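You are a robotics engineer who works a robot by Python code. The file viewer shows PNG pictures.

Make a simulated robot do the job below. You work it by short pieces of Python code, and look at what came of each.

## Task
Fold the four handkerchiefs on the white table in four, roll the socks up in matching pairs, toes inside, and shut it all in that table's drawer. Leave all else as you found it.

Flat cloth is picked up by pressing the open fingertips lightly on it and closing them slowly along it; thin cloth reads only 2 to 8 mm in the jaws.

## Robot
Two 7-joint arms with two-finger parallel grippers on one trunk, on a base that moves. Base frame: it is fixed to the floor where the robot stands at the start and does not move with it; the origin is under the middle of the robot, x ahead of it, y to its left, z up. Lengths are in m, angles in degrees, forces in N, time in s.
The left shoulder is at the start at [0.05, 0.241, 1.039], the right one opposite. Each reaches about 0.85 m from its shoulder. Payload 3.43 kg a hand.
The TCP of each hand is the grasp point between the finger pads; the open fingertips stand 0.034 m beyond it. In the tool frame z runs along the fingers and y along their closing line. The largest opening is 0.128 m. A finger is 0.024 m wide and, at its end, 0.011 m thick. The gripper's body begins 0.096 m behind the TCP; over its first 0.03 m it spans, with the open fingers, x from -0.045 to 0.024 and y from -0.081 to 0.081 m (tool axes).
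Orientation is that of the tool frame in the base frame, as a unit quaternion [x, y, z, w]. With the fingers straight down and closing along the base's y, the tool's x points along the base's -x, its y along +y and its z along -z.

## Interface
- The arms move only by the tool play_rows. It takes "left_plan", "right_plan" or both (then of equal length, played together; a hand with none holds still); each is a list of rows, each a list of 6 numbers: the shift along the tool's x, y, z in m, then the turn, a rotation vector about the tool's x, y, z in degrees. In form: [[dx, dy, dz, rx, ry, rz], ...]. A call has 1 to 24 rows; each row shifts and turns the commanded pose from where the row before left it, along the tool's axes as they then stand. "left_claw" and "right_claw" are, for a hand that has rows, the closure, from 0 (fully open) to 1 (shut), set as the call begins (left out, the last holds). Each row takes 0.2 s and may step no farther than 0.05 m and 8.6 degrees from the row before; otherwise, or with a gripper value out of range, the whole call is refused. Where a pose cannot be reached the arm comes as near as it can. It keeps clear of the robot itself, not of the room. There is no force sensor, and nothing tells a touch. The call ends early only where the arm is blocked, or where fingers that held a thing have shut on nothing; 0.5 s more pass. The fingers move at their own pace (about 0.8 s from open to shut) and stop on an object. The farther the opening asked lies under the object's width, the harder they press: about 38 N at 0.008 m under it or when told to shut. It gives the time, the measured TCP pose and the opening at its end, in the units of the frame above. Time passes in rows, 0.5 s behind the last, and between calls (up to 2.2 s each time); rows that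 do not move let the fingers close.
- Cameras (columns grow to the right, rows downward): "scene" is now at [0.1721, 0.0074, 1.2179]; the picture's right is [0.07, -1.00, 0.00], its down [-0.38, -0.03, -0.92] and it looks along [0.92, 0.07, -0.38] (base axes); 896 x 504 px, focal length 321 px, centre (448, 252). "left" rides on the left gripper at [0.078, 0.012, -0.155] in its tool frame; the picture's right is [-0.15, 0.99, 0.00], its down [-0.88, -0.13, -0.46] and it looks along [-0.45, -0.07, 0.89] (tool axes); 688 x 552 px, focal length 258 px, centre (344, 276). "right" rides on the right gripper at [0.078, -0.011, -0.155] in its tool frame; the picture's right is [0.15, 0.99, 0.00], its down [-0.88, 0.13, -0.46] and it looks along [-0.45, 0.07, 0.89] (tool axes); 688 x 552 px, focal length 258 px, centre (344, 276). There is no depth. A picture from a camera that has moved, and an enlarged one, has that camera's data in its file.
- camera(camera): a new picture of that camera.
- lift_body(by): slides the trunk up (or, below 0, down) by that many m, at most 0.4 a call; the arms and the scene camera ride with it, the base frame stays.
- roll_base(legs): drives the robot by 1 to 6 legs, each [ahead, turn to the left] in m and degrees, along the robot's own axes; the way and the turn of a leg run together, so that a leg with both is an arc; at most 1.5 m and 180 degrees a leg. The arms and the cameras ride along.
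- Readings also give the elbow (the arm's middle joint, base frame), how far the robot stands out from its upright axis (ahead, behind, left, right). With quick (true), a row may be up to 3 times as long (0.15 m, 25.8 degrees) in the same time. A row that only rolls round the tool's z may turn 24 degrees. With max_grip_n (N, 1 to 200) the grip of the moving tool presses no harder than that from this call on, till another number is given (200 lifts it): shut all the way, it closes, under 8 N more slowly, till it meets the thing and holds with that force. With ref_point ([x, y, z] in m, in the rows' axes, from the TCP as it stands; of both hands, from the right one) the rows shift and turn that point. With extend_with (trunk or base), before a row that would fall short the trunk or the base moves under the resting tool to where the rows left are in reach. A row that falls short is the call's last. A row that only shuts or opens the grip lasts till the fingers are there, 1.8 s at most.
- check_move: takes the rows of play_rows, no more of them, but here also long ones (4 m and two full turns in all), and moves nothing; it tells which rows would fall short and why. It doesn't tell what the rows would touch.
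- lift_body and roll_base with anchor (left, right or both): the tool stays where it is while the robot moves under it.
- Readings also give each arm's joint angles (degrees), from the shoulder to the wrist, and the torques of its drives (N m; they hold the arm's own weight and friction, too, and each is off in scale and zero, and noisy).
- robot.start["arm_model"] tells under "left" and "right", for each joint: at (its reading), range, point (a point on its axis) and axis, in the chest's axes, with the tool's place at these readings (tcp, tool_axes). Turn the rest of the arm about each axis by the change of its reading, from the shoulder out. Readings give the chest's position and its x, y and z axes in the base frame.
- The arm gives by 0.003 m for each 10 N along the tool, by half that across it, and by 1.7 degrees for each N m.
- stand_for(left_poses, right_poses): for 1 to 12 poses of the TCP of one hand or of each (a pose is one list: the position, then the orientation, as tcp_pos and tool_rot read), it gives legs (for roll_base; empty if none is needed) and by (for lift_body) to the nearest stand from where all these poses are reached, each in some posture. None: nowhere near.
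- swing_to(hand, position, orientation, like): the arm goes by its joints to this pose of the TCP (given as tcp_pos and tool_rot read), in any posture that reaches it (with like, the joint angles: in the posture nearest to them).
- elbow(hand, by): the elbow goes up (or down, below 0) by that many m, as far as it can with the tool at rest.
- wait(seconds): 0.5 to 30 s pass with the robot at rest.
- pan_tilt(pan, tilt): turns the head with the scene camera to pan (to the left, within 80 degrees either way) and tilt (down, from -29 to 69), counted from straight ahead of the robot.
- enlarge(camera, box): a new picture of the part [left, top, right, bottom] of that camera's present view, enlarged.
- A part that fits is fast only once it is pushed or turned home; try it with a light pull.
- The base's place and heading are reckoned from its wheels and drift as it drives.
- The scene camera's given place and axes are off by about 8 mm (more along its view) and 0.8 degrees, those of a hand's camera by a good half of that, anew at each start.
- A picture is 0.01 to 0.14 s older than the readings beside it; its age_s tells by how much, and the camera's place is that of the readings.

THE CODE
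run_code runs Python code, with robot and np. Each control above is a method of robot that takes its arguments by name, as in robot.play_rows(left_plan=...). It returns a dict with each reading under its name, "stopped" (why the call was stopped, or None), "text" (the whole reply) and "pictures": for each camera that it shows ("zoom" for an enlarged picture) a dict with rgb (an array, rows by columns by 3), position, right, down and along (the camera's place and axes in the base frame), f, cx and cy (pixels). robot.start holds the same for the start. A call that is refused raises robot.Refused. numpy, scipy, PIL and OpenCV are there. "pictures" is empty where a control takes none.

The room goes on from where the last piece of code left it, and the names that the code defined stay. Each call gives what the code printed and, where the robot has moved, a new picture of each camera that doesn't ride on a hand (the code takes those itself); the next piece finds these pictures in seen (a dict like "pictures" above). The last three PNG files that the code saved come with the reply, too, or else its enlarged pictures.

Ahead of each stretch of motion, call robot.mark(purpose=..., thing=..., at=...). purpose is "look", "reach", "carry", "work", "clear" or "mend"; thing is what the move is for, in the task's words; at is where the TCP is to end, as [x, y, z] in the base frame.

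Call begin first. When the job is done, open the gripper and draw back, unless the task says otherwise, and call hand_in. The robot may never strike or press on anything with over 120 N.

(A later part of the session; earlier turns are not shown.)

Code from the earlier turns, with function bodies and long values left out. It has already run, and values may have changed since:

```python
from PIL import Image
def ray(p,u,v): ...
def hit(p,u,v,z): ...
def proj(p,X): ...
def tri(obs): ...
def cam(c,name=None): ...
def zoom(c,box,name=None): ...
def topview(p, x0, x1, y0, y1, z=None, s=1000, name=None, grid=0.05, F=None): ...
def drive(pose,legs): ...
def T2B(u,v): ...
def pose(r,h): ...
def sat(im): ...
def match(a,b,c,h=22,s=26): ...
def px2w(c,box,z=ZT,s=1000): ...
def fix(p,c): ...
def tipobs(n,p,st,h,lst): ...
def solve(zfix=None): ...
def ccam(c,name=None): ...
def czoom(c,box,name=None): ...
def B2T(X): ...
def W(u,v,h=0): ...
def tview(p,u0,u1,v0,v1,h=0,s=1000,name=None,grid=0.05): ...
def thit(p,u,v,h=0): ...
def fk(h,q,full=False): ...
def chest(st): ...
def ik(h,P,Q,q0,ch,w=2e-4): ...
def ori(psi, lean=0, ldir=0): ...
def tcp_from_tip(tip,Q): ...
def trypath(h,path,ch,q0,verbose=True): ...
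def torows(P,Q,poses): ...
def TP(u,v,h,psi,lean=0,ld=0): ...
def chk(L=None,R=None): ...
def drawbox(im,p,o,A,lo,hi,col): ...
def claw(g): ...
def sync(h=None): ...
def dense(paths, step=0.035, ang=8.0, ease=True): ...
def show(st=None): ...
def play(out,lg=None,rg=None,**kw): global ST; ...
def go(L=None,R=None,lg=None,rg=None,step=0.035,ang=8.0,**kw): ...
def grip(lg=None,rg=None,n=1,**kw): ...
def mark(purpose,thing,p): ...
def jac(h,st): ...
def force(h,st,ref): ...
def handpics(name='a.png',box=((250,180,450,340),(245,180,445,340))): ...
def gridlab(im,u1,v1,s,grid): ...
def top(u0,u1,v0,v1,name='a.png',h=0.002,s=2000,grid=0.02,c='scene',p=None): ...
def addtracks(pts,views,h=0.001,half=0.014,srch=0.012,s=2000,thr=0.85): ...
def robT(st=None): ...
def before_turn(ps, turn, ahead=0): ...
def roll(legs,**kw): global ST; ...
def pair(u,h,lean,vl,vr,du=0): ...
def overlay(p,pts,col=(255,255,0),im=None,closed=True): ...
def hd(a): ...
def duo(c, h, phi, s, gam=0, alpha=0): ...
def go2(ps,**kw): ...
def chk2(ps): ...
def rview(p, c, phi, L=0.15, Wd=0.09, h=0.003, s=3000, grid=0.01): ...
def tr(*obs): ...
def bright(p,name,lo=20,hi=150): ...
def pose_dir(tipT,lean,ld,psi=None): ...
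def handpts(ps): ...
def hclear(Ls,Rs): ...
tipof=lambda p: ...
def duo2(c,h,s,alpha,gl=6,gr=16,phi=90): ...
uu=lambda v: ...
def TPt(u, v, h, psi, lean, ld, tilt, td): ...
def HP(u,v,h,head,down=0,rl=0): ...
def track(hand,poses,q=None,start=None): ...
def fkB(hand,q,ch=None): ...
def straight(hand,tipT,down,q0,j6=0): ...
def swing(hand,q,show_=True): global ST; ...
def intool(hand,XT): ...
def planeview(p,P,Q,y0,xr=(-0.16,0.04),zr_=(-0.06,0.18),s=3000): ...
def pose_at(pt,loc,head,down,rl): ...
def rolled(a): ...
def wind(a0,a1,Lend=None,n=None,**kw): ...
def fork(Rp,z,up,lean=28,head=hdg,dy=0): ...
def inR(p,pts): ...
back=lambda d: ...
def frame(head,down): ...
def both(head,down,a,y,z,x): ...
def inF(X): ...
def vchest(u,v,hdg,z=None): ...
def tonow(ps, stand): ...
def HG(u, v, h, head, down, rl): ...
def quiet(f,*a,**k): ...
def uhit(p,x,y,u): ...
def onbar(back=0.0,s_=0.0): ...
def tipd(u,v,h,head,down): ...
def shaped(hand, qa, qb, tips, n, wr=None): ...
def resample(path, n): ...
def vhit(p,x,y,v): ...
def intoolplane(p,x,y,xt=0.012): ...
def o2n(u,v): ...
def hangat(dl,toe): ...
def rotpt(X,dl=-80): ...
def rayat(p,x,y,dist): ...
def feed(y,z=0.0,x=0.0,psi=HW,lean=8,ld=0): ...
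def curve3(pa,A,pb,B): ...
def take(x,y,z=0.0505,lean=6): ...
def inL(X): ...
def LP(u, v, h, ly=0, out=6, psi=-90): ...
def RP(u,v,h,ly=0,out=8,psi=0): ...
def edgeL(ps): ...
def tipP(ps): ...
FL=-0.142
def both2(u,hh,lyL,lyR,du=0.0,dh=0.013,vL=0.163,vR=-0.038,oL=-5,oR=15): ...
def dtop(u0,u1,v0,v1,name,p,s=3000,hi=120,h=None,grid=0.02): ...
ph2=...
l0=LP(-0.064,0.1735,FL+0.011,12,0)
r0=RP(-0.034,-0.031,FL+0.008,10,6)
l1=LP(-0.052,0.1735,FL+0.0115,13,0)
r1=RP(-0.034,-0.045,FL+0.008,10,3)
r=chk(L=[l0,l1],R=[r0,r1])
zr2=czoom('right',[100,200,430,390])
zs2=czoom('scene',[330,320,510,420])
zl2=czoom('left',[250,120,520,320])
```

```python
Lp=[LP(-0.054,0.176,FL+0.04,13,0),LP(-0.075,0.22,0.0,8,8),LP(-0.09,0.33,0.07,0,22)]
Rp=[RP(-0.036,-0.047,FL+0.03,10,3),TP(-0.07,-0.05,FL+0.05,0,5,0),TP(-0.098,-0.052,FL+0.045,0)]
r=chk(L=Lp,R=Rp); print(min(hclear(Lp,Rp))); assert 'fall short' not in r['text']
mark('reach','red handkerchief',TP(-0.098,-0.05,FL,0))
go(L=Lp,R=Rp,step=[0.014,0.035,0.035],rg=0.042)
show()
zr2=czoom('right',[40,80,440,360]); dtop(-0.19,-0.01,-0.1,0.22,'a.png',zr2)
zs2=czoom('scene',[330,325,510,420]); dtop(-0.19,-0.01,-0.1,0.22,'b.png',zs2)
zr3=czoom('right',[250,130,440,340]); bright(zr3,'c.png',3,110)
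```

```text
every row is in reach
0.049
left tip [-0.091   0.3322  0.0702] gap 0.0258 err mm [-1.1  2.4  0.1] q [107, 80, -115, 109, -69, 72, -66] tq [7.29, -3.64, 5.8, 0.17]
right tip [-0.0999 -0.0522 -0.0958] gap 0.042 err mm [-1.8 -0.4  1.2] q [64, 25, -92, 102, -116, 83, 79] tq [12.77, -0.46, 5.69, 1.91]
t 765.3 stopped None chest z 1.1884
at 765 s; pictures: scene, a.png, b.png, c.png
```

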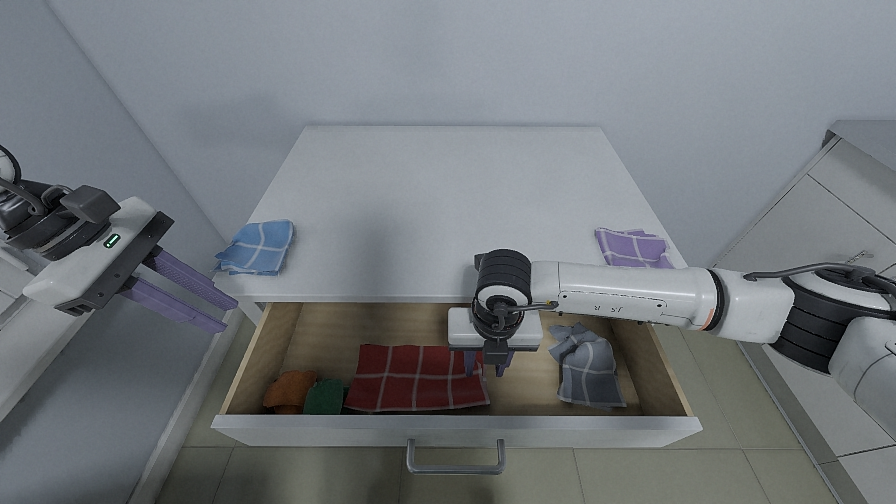

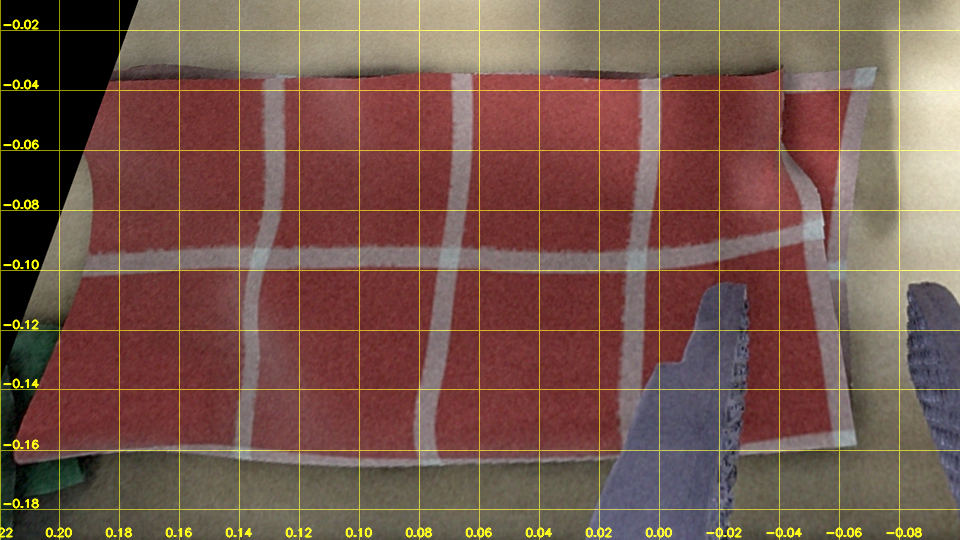

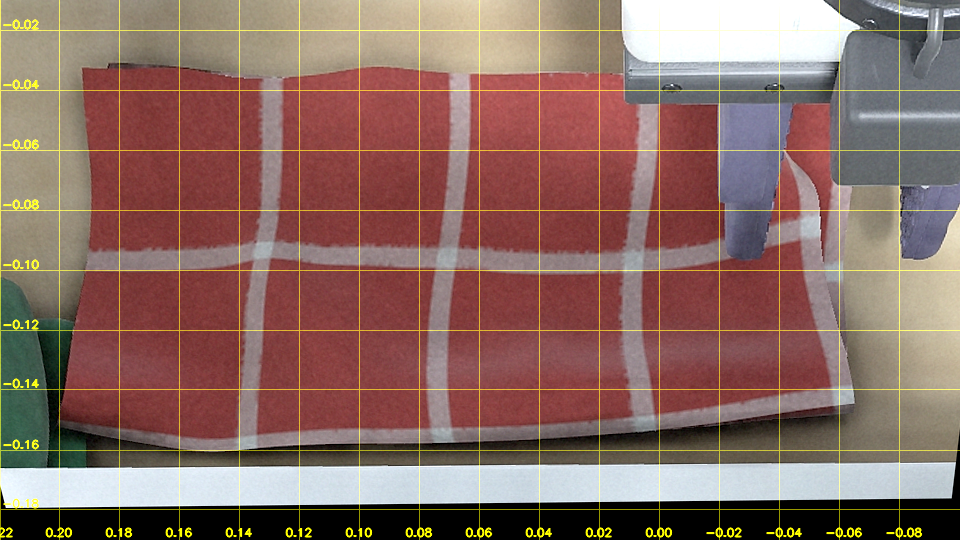

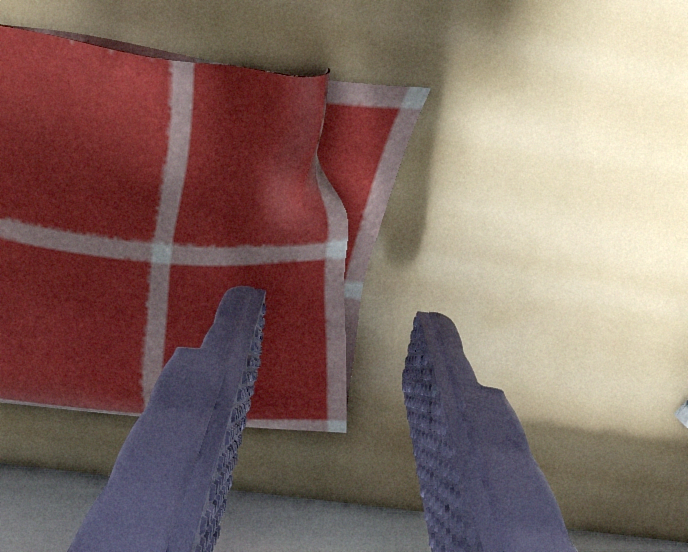

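```python
show()
ps=ccam('scene'); bright(ps,'a.png',0,230)
pr=ccam('right'); bright(pr,'b.png',10,170)
pl=ccam('left'); bright(pl,'c.png',10,170)
```

```text
left tip [-0.091   0.3322  0.0702] gap 0.0258 err mm [-1.1  2.4  0.1] q [107, 80, -115, 109, -69, 72, -66] tq [7.29, -3.64, 5.8, 0.17]
right tip [-0.0999 -0.0522 -0.0958] gap 0.042 err mm [-1.8 -0.4  1.2] q [64, 25, -92, 102, -116, 83, 79] tq [12.77, -0.46, 5.69, 1.91]
t 765.3 stopped None chest z 1.1884
at 765 s; pictures: a.png, b.png, c.png
```

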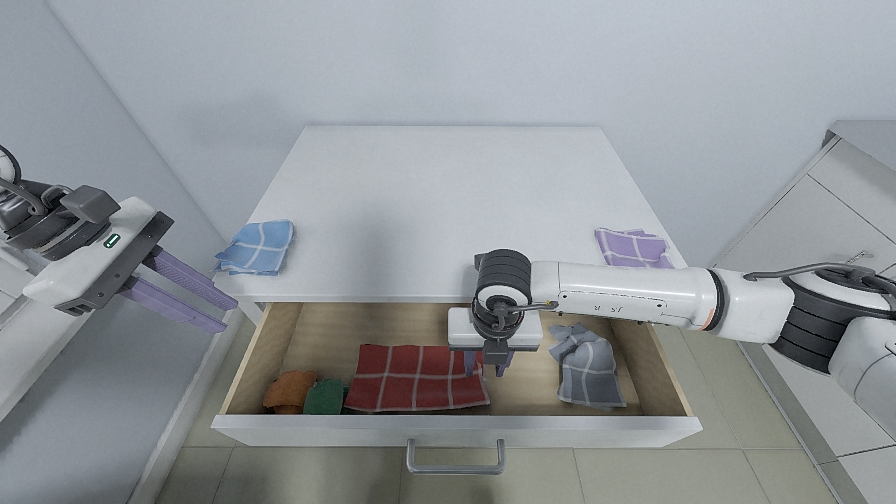

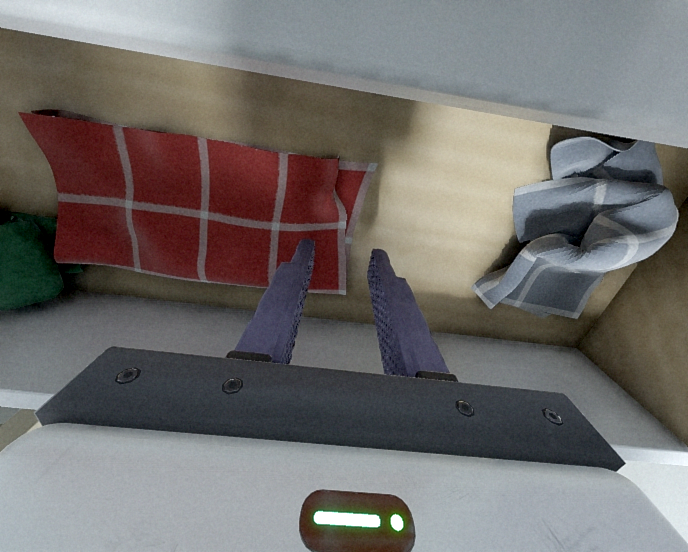

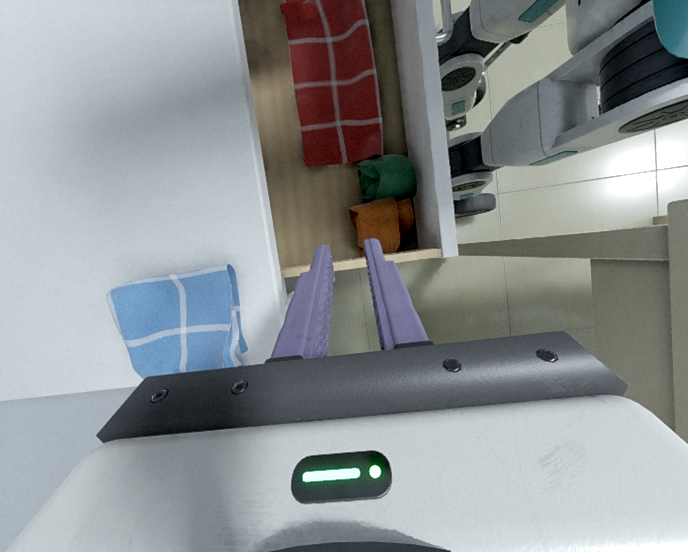

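```python
dtop(-0.19,0.0,-0.12,0.22,'a.png',pr,s=3000,hi=150)
z=czoom('right',[240,120,420,320]); bright(z,'b.png',10,170)
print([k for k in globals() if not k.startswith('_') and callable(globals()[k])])
```

```text
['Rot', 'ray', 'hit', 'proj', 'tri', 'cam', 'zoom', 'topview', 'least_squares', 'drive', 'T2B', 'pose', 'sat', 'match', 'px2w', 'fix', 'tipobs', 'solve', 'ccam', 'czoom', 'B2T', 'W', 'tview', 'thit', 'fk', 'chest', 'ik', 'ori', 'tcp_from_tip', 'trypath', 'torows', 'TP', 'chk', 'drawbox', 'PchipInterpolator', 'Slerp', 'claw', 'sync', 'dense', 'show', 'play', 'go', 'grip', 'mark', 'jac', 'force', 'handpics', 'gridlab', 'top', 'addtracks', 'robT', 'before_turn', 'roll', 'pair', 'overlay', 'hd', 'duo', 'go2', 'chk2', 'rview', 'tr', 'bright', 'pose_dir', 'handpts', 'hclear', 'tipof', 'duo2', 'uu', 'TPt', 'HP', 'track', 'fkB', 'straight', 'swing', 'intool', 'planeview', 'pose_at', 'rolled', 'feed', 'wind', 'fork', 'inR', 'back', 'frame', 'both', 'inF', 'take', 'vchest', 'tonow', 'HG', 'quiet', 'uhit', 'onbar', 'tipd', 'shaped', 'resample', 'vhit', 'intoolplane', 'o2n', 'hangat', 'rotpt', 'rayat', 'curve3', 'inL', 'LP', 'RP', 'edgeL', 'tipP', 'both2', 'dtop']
at 765 s; pictures: a.png, b.png
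```

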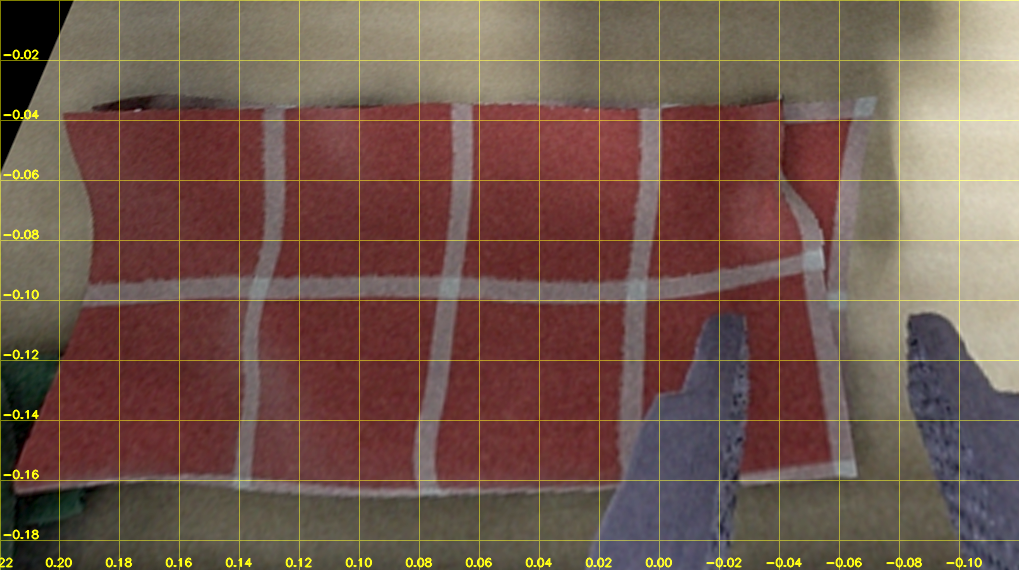

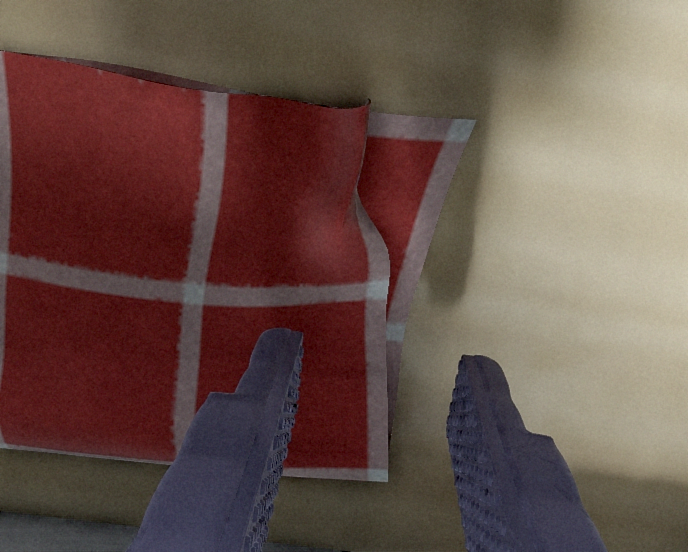

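```python
p1=RP(-0.099,-0.0445,-0.128,0,2); p2=RP(-0.099,-0.0445,-0.1415,0,2)
mark('reach','red handkerchief',p2)
go(R=[p1,p2],step=[0.02,0.007]); show()
p=ccam('right'); z=czoom('right',[240,140,440,340]); bright(z,'a.png',10,170)
```

```text
left tip [-0.0912  0.3321  0.0699] gap 0.0258 err mm [-1.3  2.  -0.1] q [107, 80, -115, 109, -70, 72, -66] tq [7.49, -3.65, 5.72, 0.09]
right tip [-0.1013 -0.0451 -0.1392] gap 0.042 err mm [-2.2 -0.7  2.3] q [59, 24, -93, 97, -120, 77, 77] tq [10.75, -1.06, 4.24, 1.69]
t 766.3 stopped None chest z 1.1885
at 766 s; pictures: scene, a.png
```

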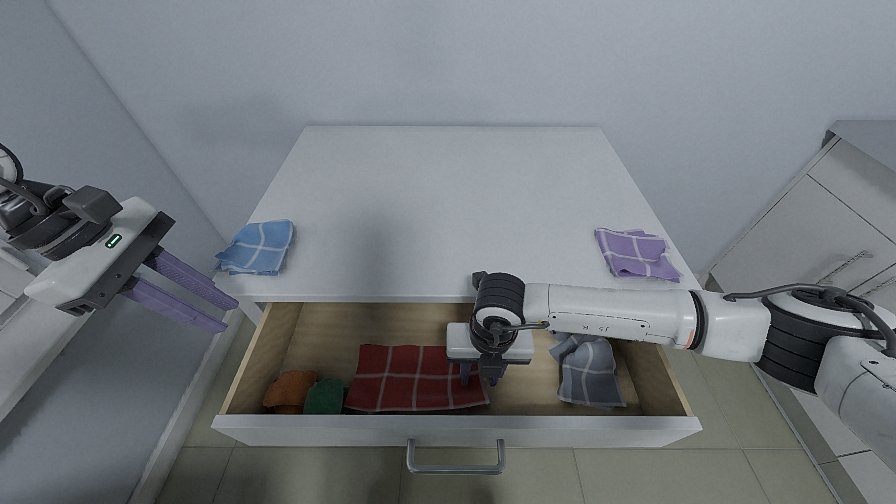

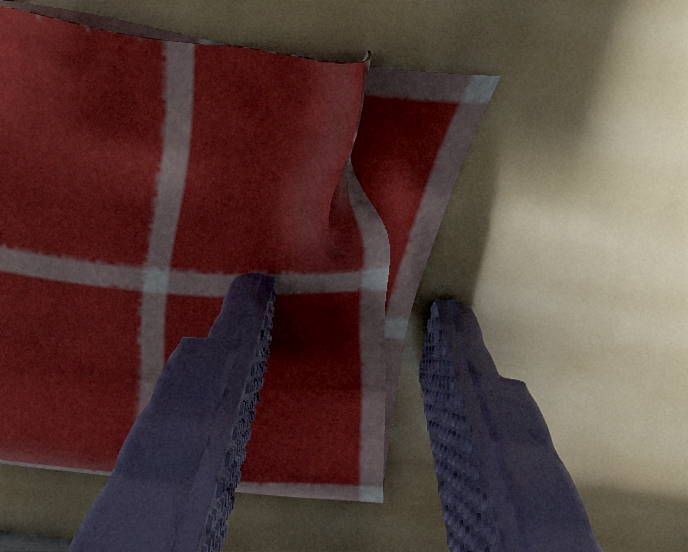

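```python
p3=RP(-0.099,-0.0445,-0.1425,0,2)
play({'right':[p3]}); grip(rg=0.0,n=1,max_grip_n=22); show()
z=czoom('right',[240,140,440,340]); bright(z,'a.png',10,170)
z=czoom('scene',[430,330,530,420]); bright(z,'b.png',10,170)
```

```text
left tip [-0.0913  0.3322  0.0698] gap 0.0258 err mm [-1.4  2.1 -0.2] q [107, 80, -115, 109, -70, 72, -66] tq [7.86, -3.25, 6.18, -0.08]
right tip [-0.101  -0.0434 -0.1387] gap 0.0025 err mm [-2.1  0.7  3.8] q [59, 24, -93, 97, -120, 76, 76] tq [10.1, 0.4, 3.4, 0.87]
t 769.5 stopped None chest z 1.1884
at 770 s; pictures: scene, a.png, b.png
```

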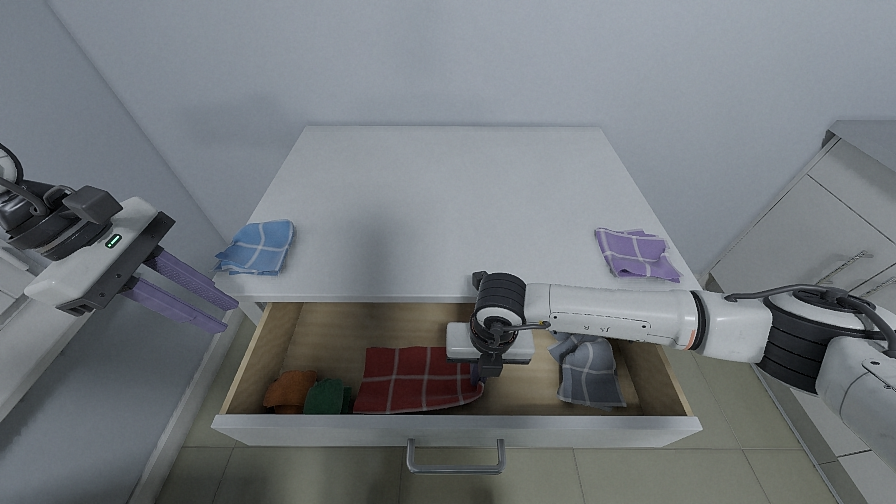

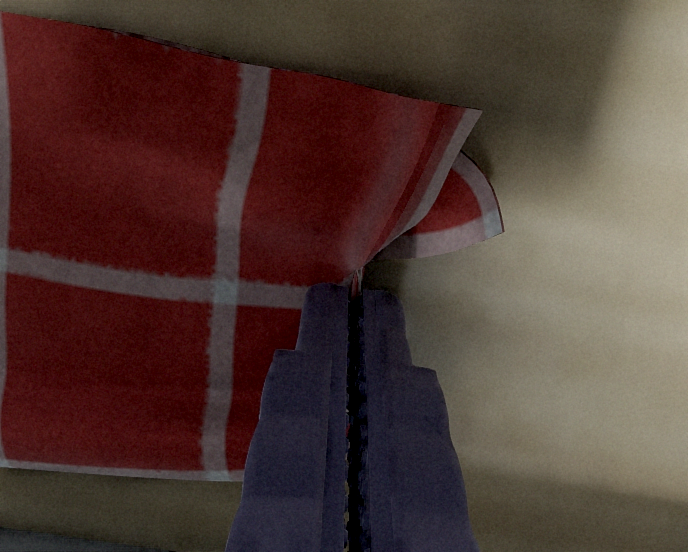

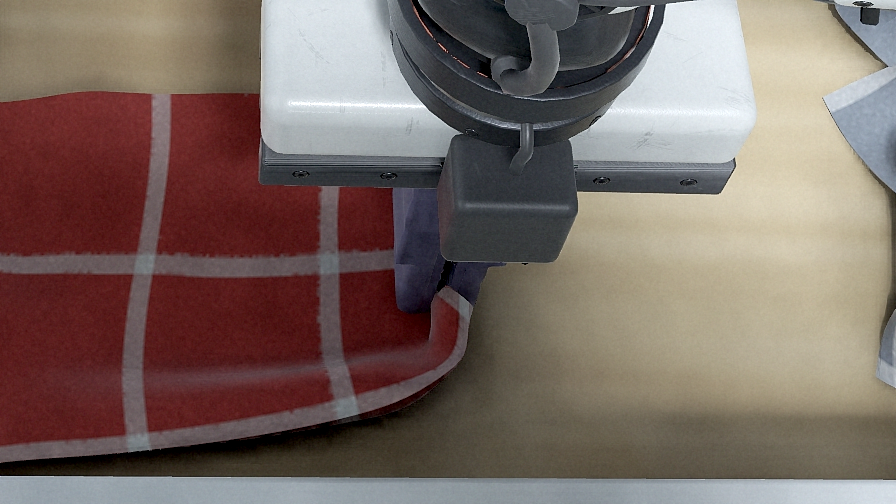

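```python
ps=ccam('scene'); z=czoom('scene',[330,325,510,425]); dtop(-0.19,0.0,-0.10,0.22,'a.png',z,s=3000,hi=170)
print(robot.start['arm_model']['right'] if False else [ (j['range']) for j in robot.start['arm_model']['right']['joints']] if 'joints' in robot.start['arm_model']['right'] else robot.start['arm_model']['right'].keys())
for o in(-10,-18,-25):
    path=[RP(-0.099,-0.030,FL+0.03,0,2),RP(-0.099,0.01,FL+0.068,0,0),RP(-0.099,0.06,FL+0.075,0,o*0.4),RP(-0.099,0.11,FL+0.05,0,o*0.8),RP(-0.099,0.135,FL+0.02,0,o)]
    r=quiet(chk,R=path); print(o,r['text'][:300]); print(track('right',path))
```

```text
dict_keys(['at', 'range', 'point', 'axis', 'slides', 'tcp', 'tool_axes'])
-10 right hand would fall short: row 5 (row 5: the arm would meet the robot's body; short by 0.024 m and 1.0 degrees; the last pose is in reach with the trunk moved by -0.15 m; with extend_with the robot looks for a place from which the rows are in reach)
(array([  62.,  -21.,  -96.,   52., -116.,   87.,   77.]), np.float64(0.0))
-18 right hand would fall short: row 4, 5 (row 4: the arm would meet the robot's body; short by 0.009 m and 1.0 degrees; no clear posture reaches the last pose from here; it does with the tool turned by [30.0, 2.0, 0.0] degrees about the base axes; with extend_with the robot looks for a place from which
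(array([  57.,  -22.,  -90.,   51., -126.,   94.,   75.]), np.float64(0.0194))
-25 right hand would fall short: row 4, 5 (row 4: the arm would meet the robot's body; short by 0.025 m and 4.0 degrees; no clear posture reaches the last pose from here; it does with the tool turned by [30.0, 2.0, 0.0] degrees about the base axes; with extend_with the robot looks for a place from which
(array([  56.,  -22.,  -90.,   52., -129.,   97.,   76.]), np.float64(0.0397))
at 770 s; pictures: scene, a.png
```

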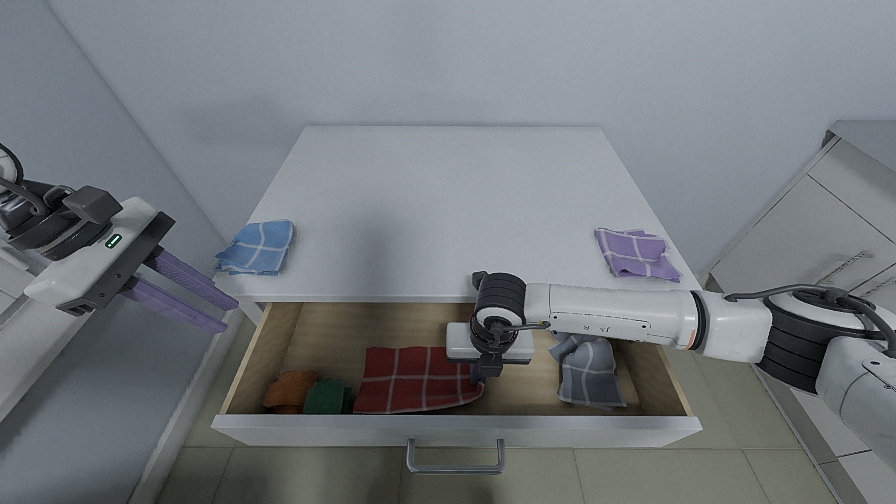

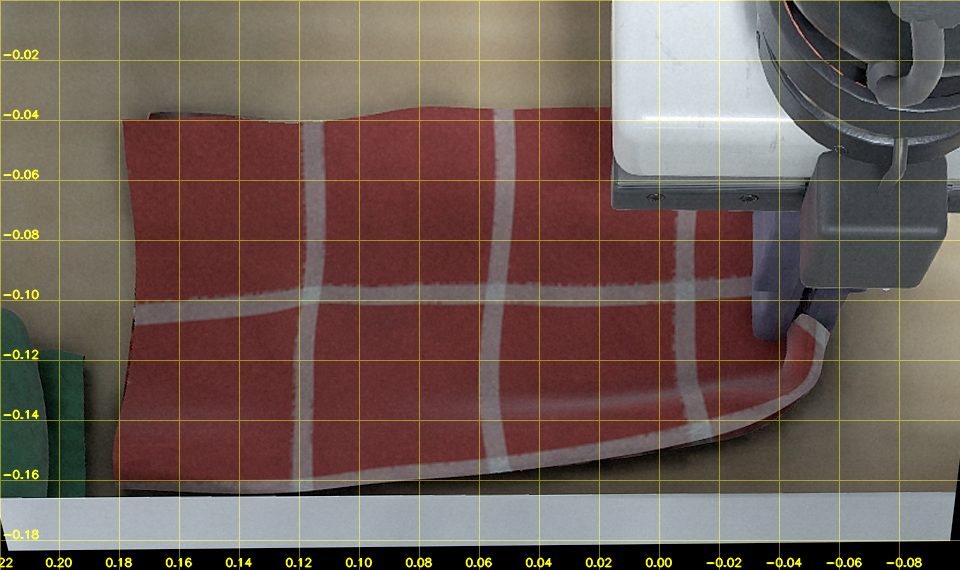

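```python
for o in(-4,0,4,8):
  for vv in (0.146,0.175):
    path=[RP(-0.099,-0.030,FL+0.03,0,2),RP(-0.099,0.01,FL+0.068,0,0),RP(-0.099,0.06,FL+0.075,0,o*0.4),RP(-0.099,0.11,FL+0.05,0,o*0.8),RP(-0.099,vv,FL+0.012,0,o)]
    r=quiet(chk,R=path); print(o,vv,r['text'][:200]); print(track('right',path))
print(robot.start['arm_model']['right']['range'])
```

```text
-4 0.146 right hand would fall short: row 5 (row 5: the arm would meet the robot's body; short by 0.009 m and 0.0 degrees; the last pose is in reach with the trunk moved by -0.05 m; with extend_with the robot 
(array([  61.,  -17.,  -94.,   57., -117.,   83.,   77.]), np.float64(0.0))
-4 0.175 right hand would fall short: row 5 (row 5: the arm would meet the robot's body; short by 0.037 m and 0.0 degrees; no clear posture reaches the last pose from here; it does with the tool turned by [15.
(array([  58.,  -22.,  -90.,   50., -122.,   83.,   74.]), np.float64(0.004))
0 0.146 every row is in reach
(array([  60.,  -13.,  -93.,   63., -118.,   80.,   78.]), np.float64(0.0))
0 0.175 right hand would fall short: row 5 (row 5: the arm would meet the robot's body; short by 0.019 m and 0.0 degrees; the last pose is in reach with the trunk moved by -0.1 m; with extend_with the robot l
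(array([  60.,  -19.,  -93.,   54., -117.,   79.,   76.]), np.float64(0.0))
4 0.146 every row is in reach
(array([  59.,   -9.,  -92.,   67., -118.,   77.,   79.]), np.float64(0.0))
4 0.175 every row is in reach
(array([  59.,  -15.,  -92.,   59., -118.,   76.,   77.]), np.float64(0.0))
8 0.146 every row is in reach
(array([  58.,   -5.,  -91.,   72., -119.,   74.,   79.]), np.float64(0.0))
8 0.175 every row is in reach
(array([  58.,  -11.,  -91.,   64., -119.,   74.,   77.]), np.float64(0.0))
[[-66.0, 170.0], [-23.0, 147.0], [-147.0, 147.0], [2.0, 144.0], [-164.0, 164.0], [-115.0, 115.0], [-172.0, 172.0]]
at 770 s; pictures: scene
```

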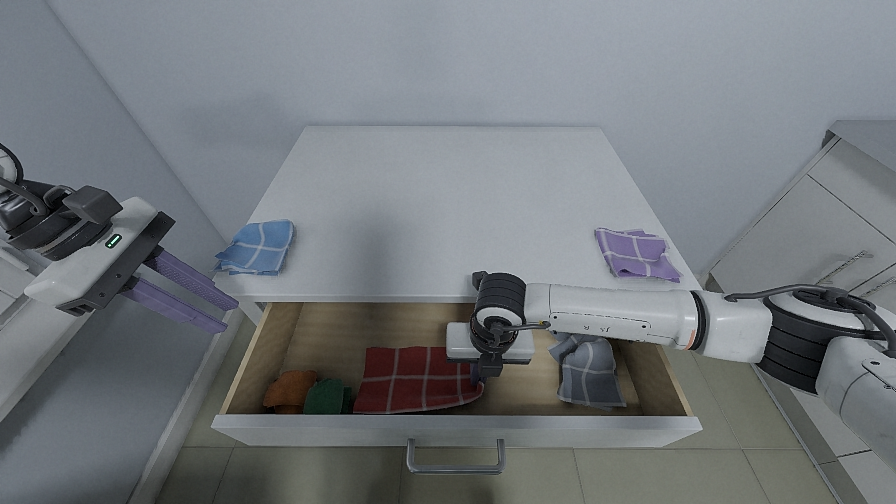

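```python
path=[RP(-0.099,-0.036,FL+0.025,0,2),RP(-0.099,0.005,FL+0.066,0,1),RP(-0.099,0.06,FL+0.078,0,0),RP(-0.099,0.105,FL+0.058,0,0)]
mark('work','red handkerchief',RP(-0.099,0.146,FL+0.012,0,0))
go(R=path,step=0.022,max_grip_n=200); show()
z=czoom('scene',[320,300,470,425]); bright(z,'a.png',10,170)
p=ccam('right'); bright(p,'b.png',10,170)
z=czoom('left',[260,20,440,200]); bright(z,'c.png',10,170)
```

```text
left tip [-0.091   0.332   0.0698] gap 0.0258 err mm [-1.   2.  -0.2] q [107, 80, -115, 109, -70, 72, -66] tq [7.17, -2.49, 5.97, -0.08]
right tip [-0.101   0.1048 -0.083 ] gap 0.0025 err mm [-1.8 -0.4  1. ] q [64, -3, -90, 79, -116, 86, 83] tq [13.13, -3.11, 5.71, 1.84]
t 771.8 stopped None chest z 1.1884
at 772 s; pictures: scene, a.png, b.png, c.png
```

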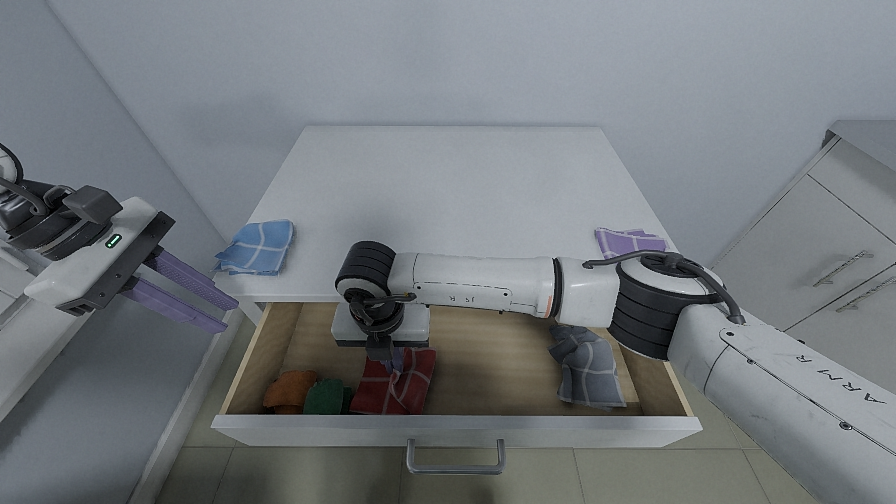

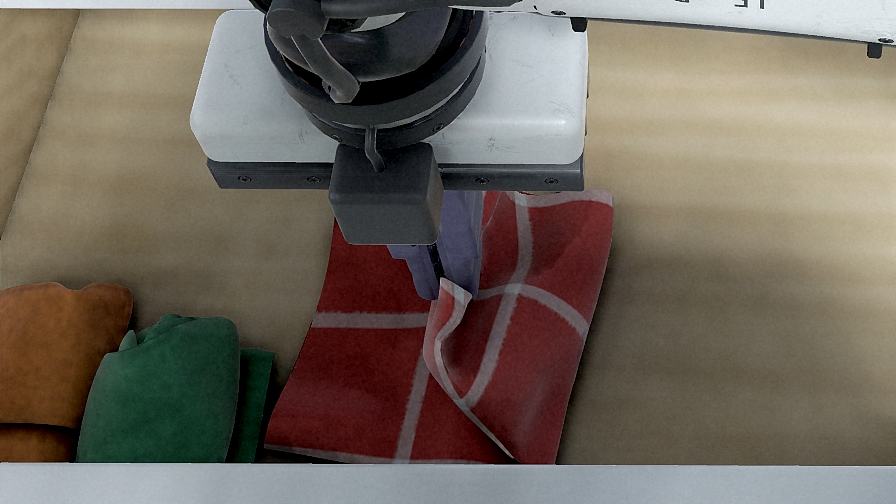

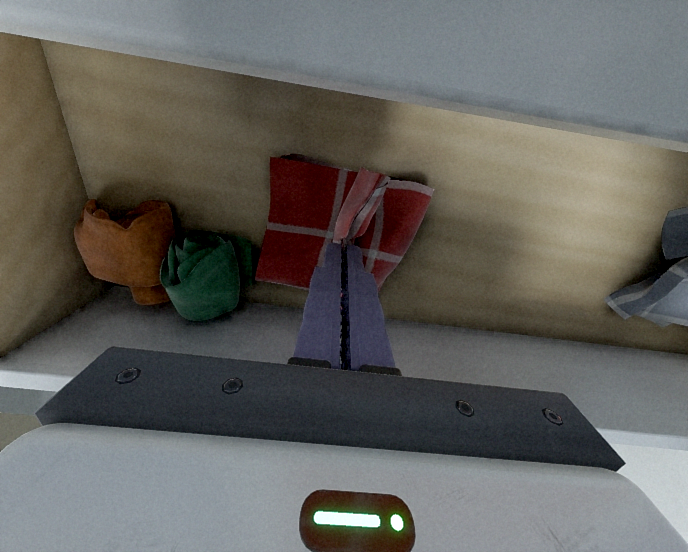

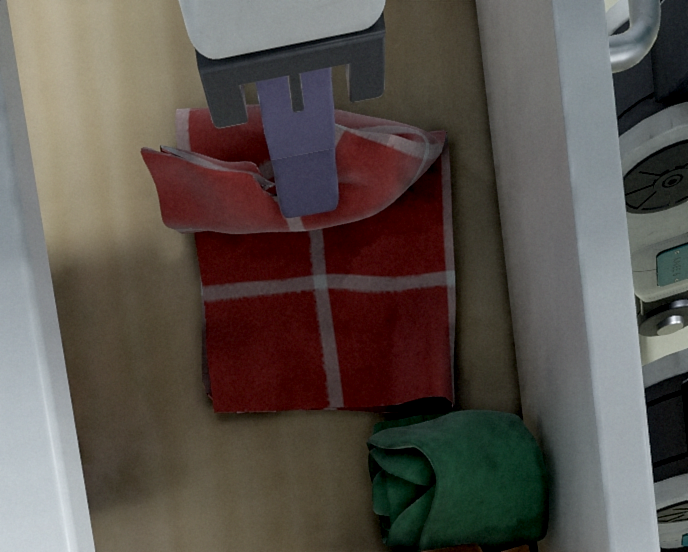

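```python
path=[RP(-0.099,0.131,FL+0.036,0,0),RP(-0.099,0.146,FL+0.014,0,0)]
go(R=path,step=0.016); show()
z=czoom('scene',[320,300,470,425]); bright(z,'a.png',10,170)
p=czoom('right',[230,110,470,330]); bright(p,'b.png',10,170)
z=czoom('left',[260,20,440,200]); bright(z,'c.png',10,170)
```

```text
left tip [-0.0911  0.332   0.0698] gap 0.0258 err mm [-1.1  2.  -0.2] q [107, 80, -115, 109, -70, 72, -66] tq [7.43, -3.36, 5.97, -0.03]
right tip [-0.1009  0.146  -0.1264] gap 0.0025 err mm [-1.8 -0.3  1.6] q [60, -12, -93, 64, -118, 80, 79] tq [11.54, -4.08, 4.14, 1.67]
t 773.2 stopped None chest z 1.1884
at 773 s; pictures: scene, a.png, b.png, c.png
```

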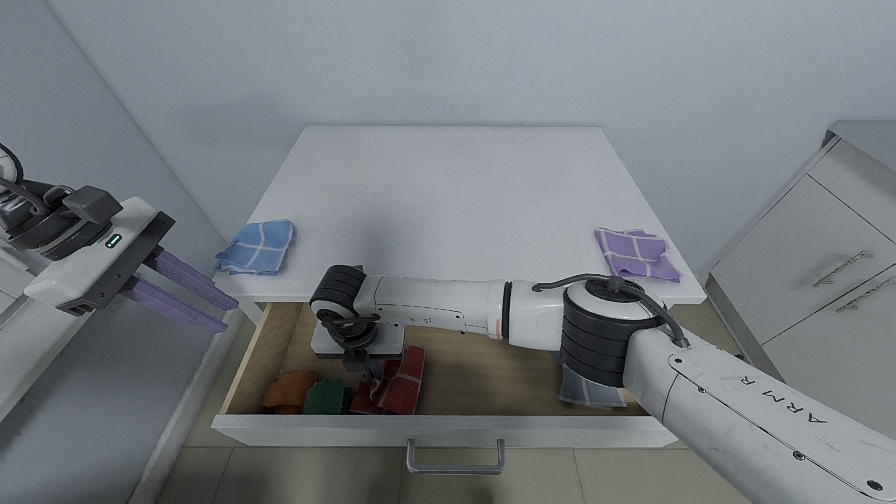

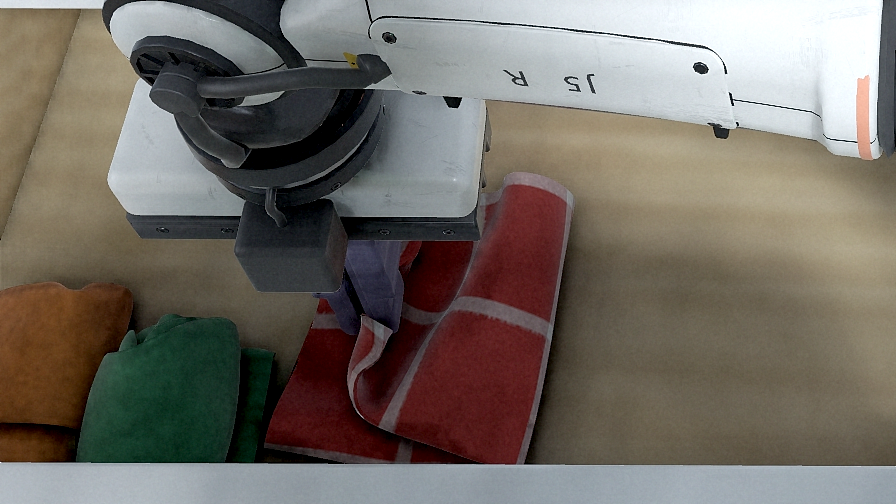

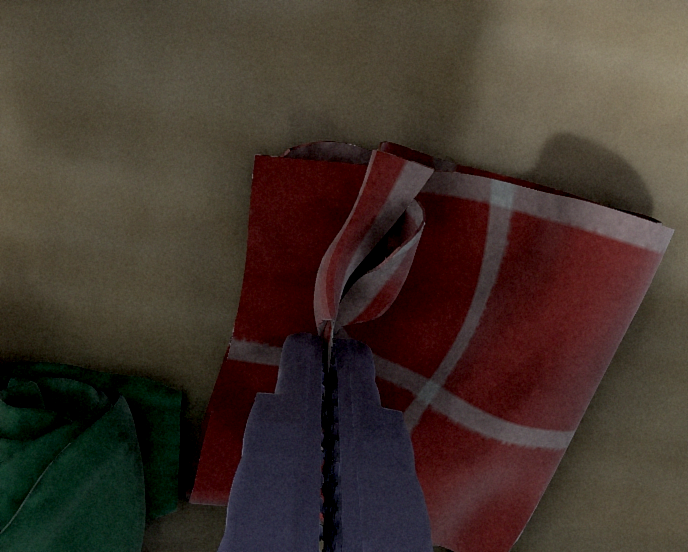

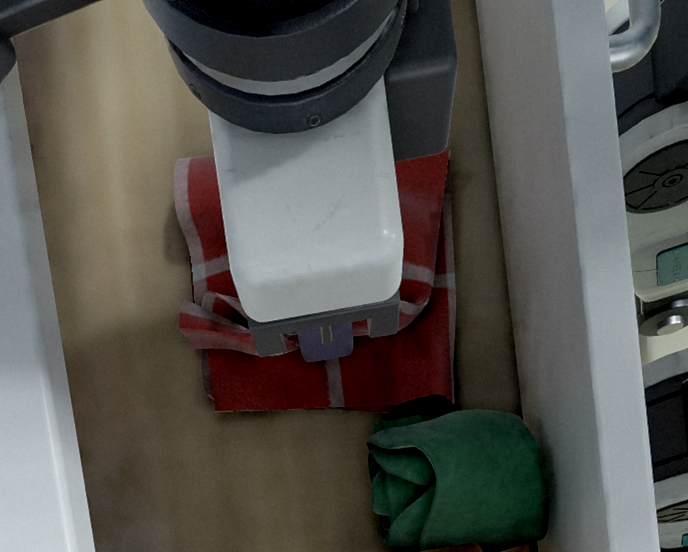

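```python
path=[RP(-0.099,0.150,FL+0.011,0,1),RP(-0.099,0.158,FL+0.010,0,3),RP(-0.099,0.163,FL+0.010,0,4)]
r=chk(R=path)
mark('clear','red handkerchief',path[-1])
play({'right':[RP(-0.099,0.147,FL+0.012,0,0)]+path},rg=0.03); show()
z=czoom('scene',[320,300,470,425]); bright(z,'a.png',10,170)
p=czoom('right',[230,110,470,330]); bright(p,'b.png',10,170)
z=czoom('left',[260,20,440,200]); bright(z,'c.png',10,170)
```

```text
every row is in reach
left tip [-0.0911  0.332   0.0697] gap 0.0258 err mm [-1.1  2.  -0.3] q [107, 80, -115, 109, -70, 72, -66] tq [7.85, -3.2, 6.11, 0.07]
right tip [-0.1008  0.1626 -0.131 ] gap 0.0305 err mm [-1.6 -0.6  1. ] q [59, -12, -92, 63, -118, 77, 78] tq [12.35, -5.65, 4.67, 2.08]
t 774.3 stopped None chest z 1.1884
at 774 s; pictures: scene, a.png, b.png, c.png
```

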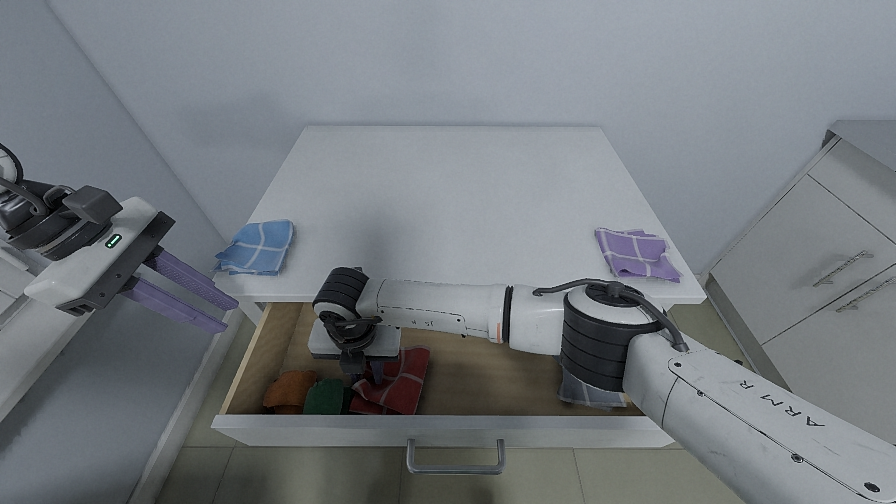

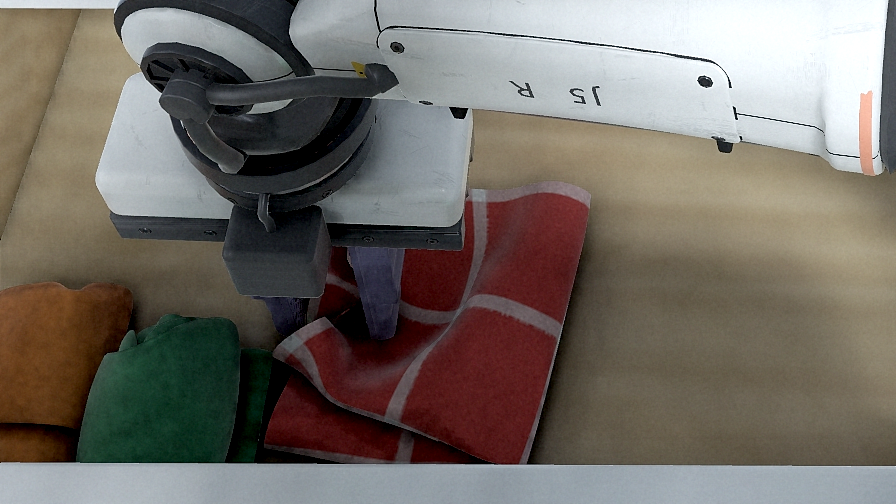

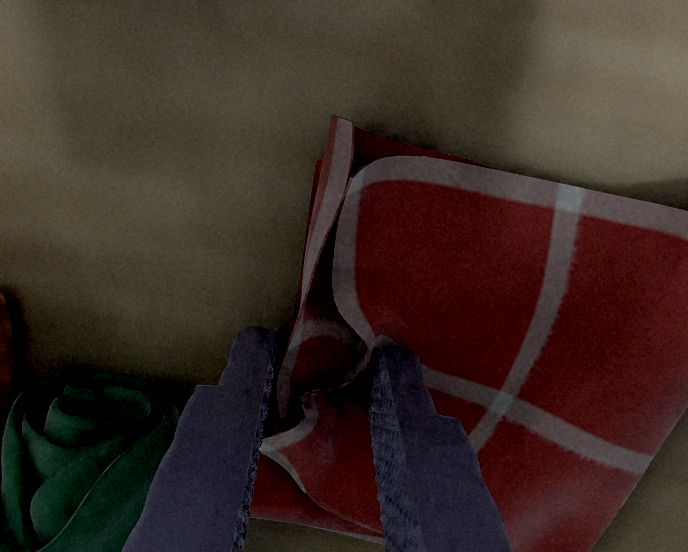

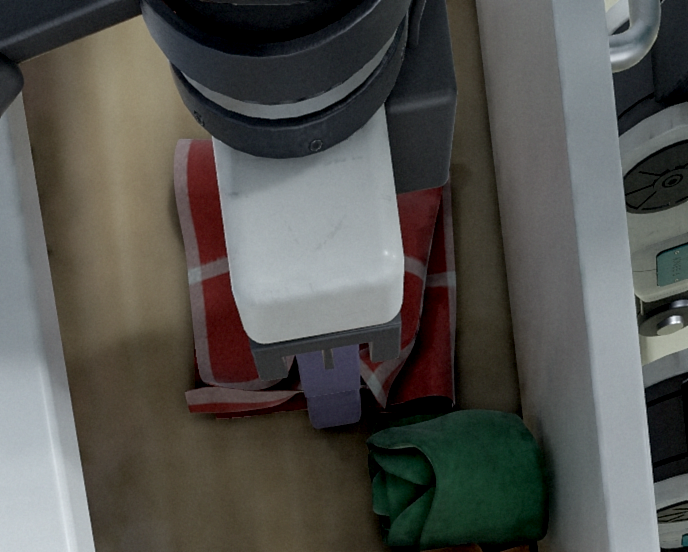

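```python
path=[RP(-0.094,0.174,FL+0.011,0,6),RP(-0.091,0.183,FL+0.016,0,8),RP(-0.091,0.186,FL+0.04,0,9),RP(-0.091,0.17,FL+0.075,0,8)]
r=chk(R=path)
mark('clear','red handkerchief',path[-1])
if 'fall short' not in r['text']:
    go(R=path,step=[0.01,0.01,0.02,0.03]); show()
z=czoom('scene',[320,300,470,425]); bright(z,'a.png',10,170)
p=czoom('right',[270,110,510,330]); bright(p,'b.png',10,170)
z=czoom('left',[260,20,440,200]); bright(z,'c.png',10,170)
```

```text
every row is in reach
left tip [-0.0911  0.3323  0.0695] gap 0.0258 err mm [-1.1  2.3 -0.5] q [107, 80, -115, 109, -70, 72, -66] tq [7.81, -3.5, 5.52, 0.1]
right tip [-0.0932  0.1699 -0.0661] gap 0.0305 err mm [-2.2 -0.4  0.9] q [64, -8, -87, 73, -115, 80, 80] tq [14.06, -4.47, 5.89, 2.13]
t 775.8 stopped None chest z 1.1884
at 776 s; pictures: scene, a.png, b.png, c.png
```

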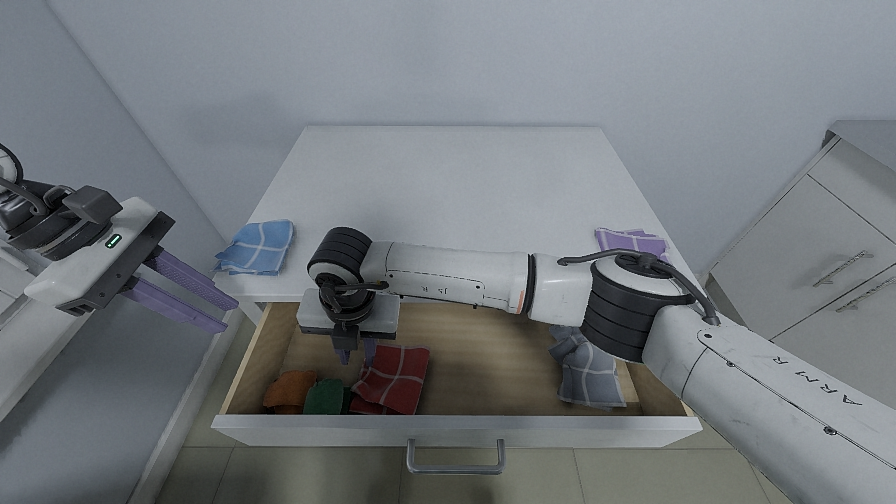

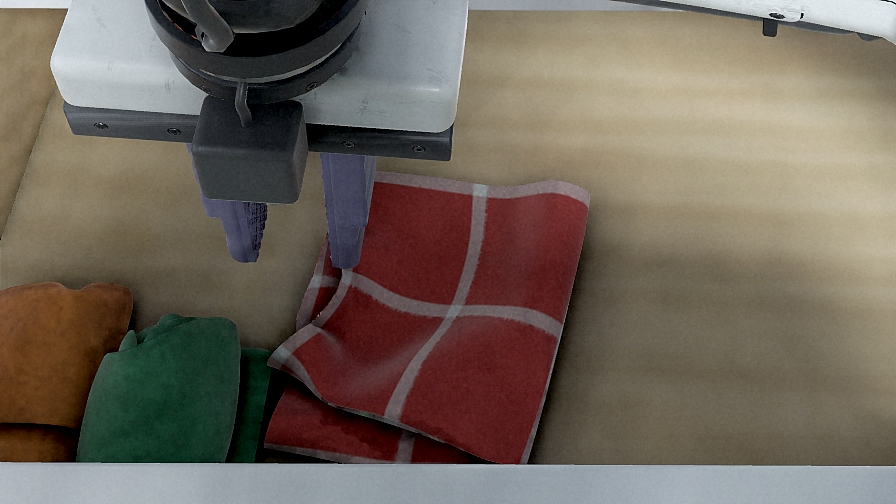

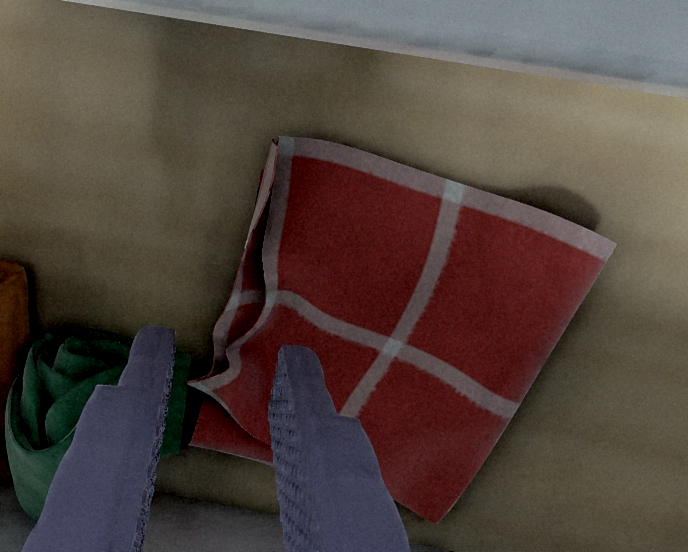

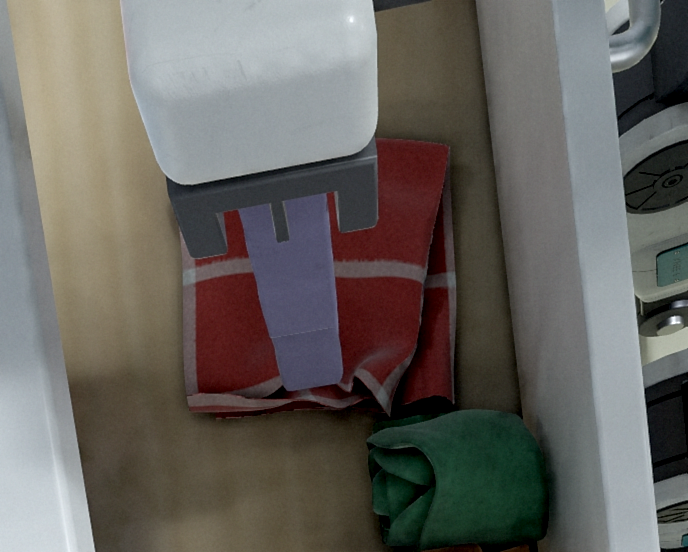

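```python
zs=czoom('scene',[340,335,440,420]); zr=czoom('right',[310,150,500,330]); zl=czoom('left',[290,50,400,180])
a=dtop(-0.19,-0.01,0.02,0.22,None,zs,s=3000,hi=150,h=FL+0.006); b=dtop(-0.19,-0.01,0.02,0.22,None,zr,s=3000,hi=130,h=FL+0.006)
Image.fromarray(np.hstack([a,b])).save('a.png')
bright(zs,'b.png',10,150); bright(zl,'c.png',10,150)
```

```text
at 776 s; pictures: a.png, b.png, c.png
```

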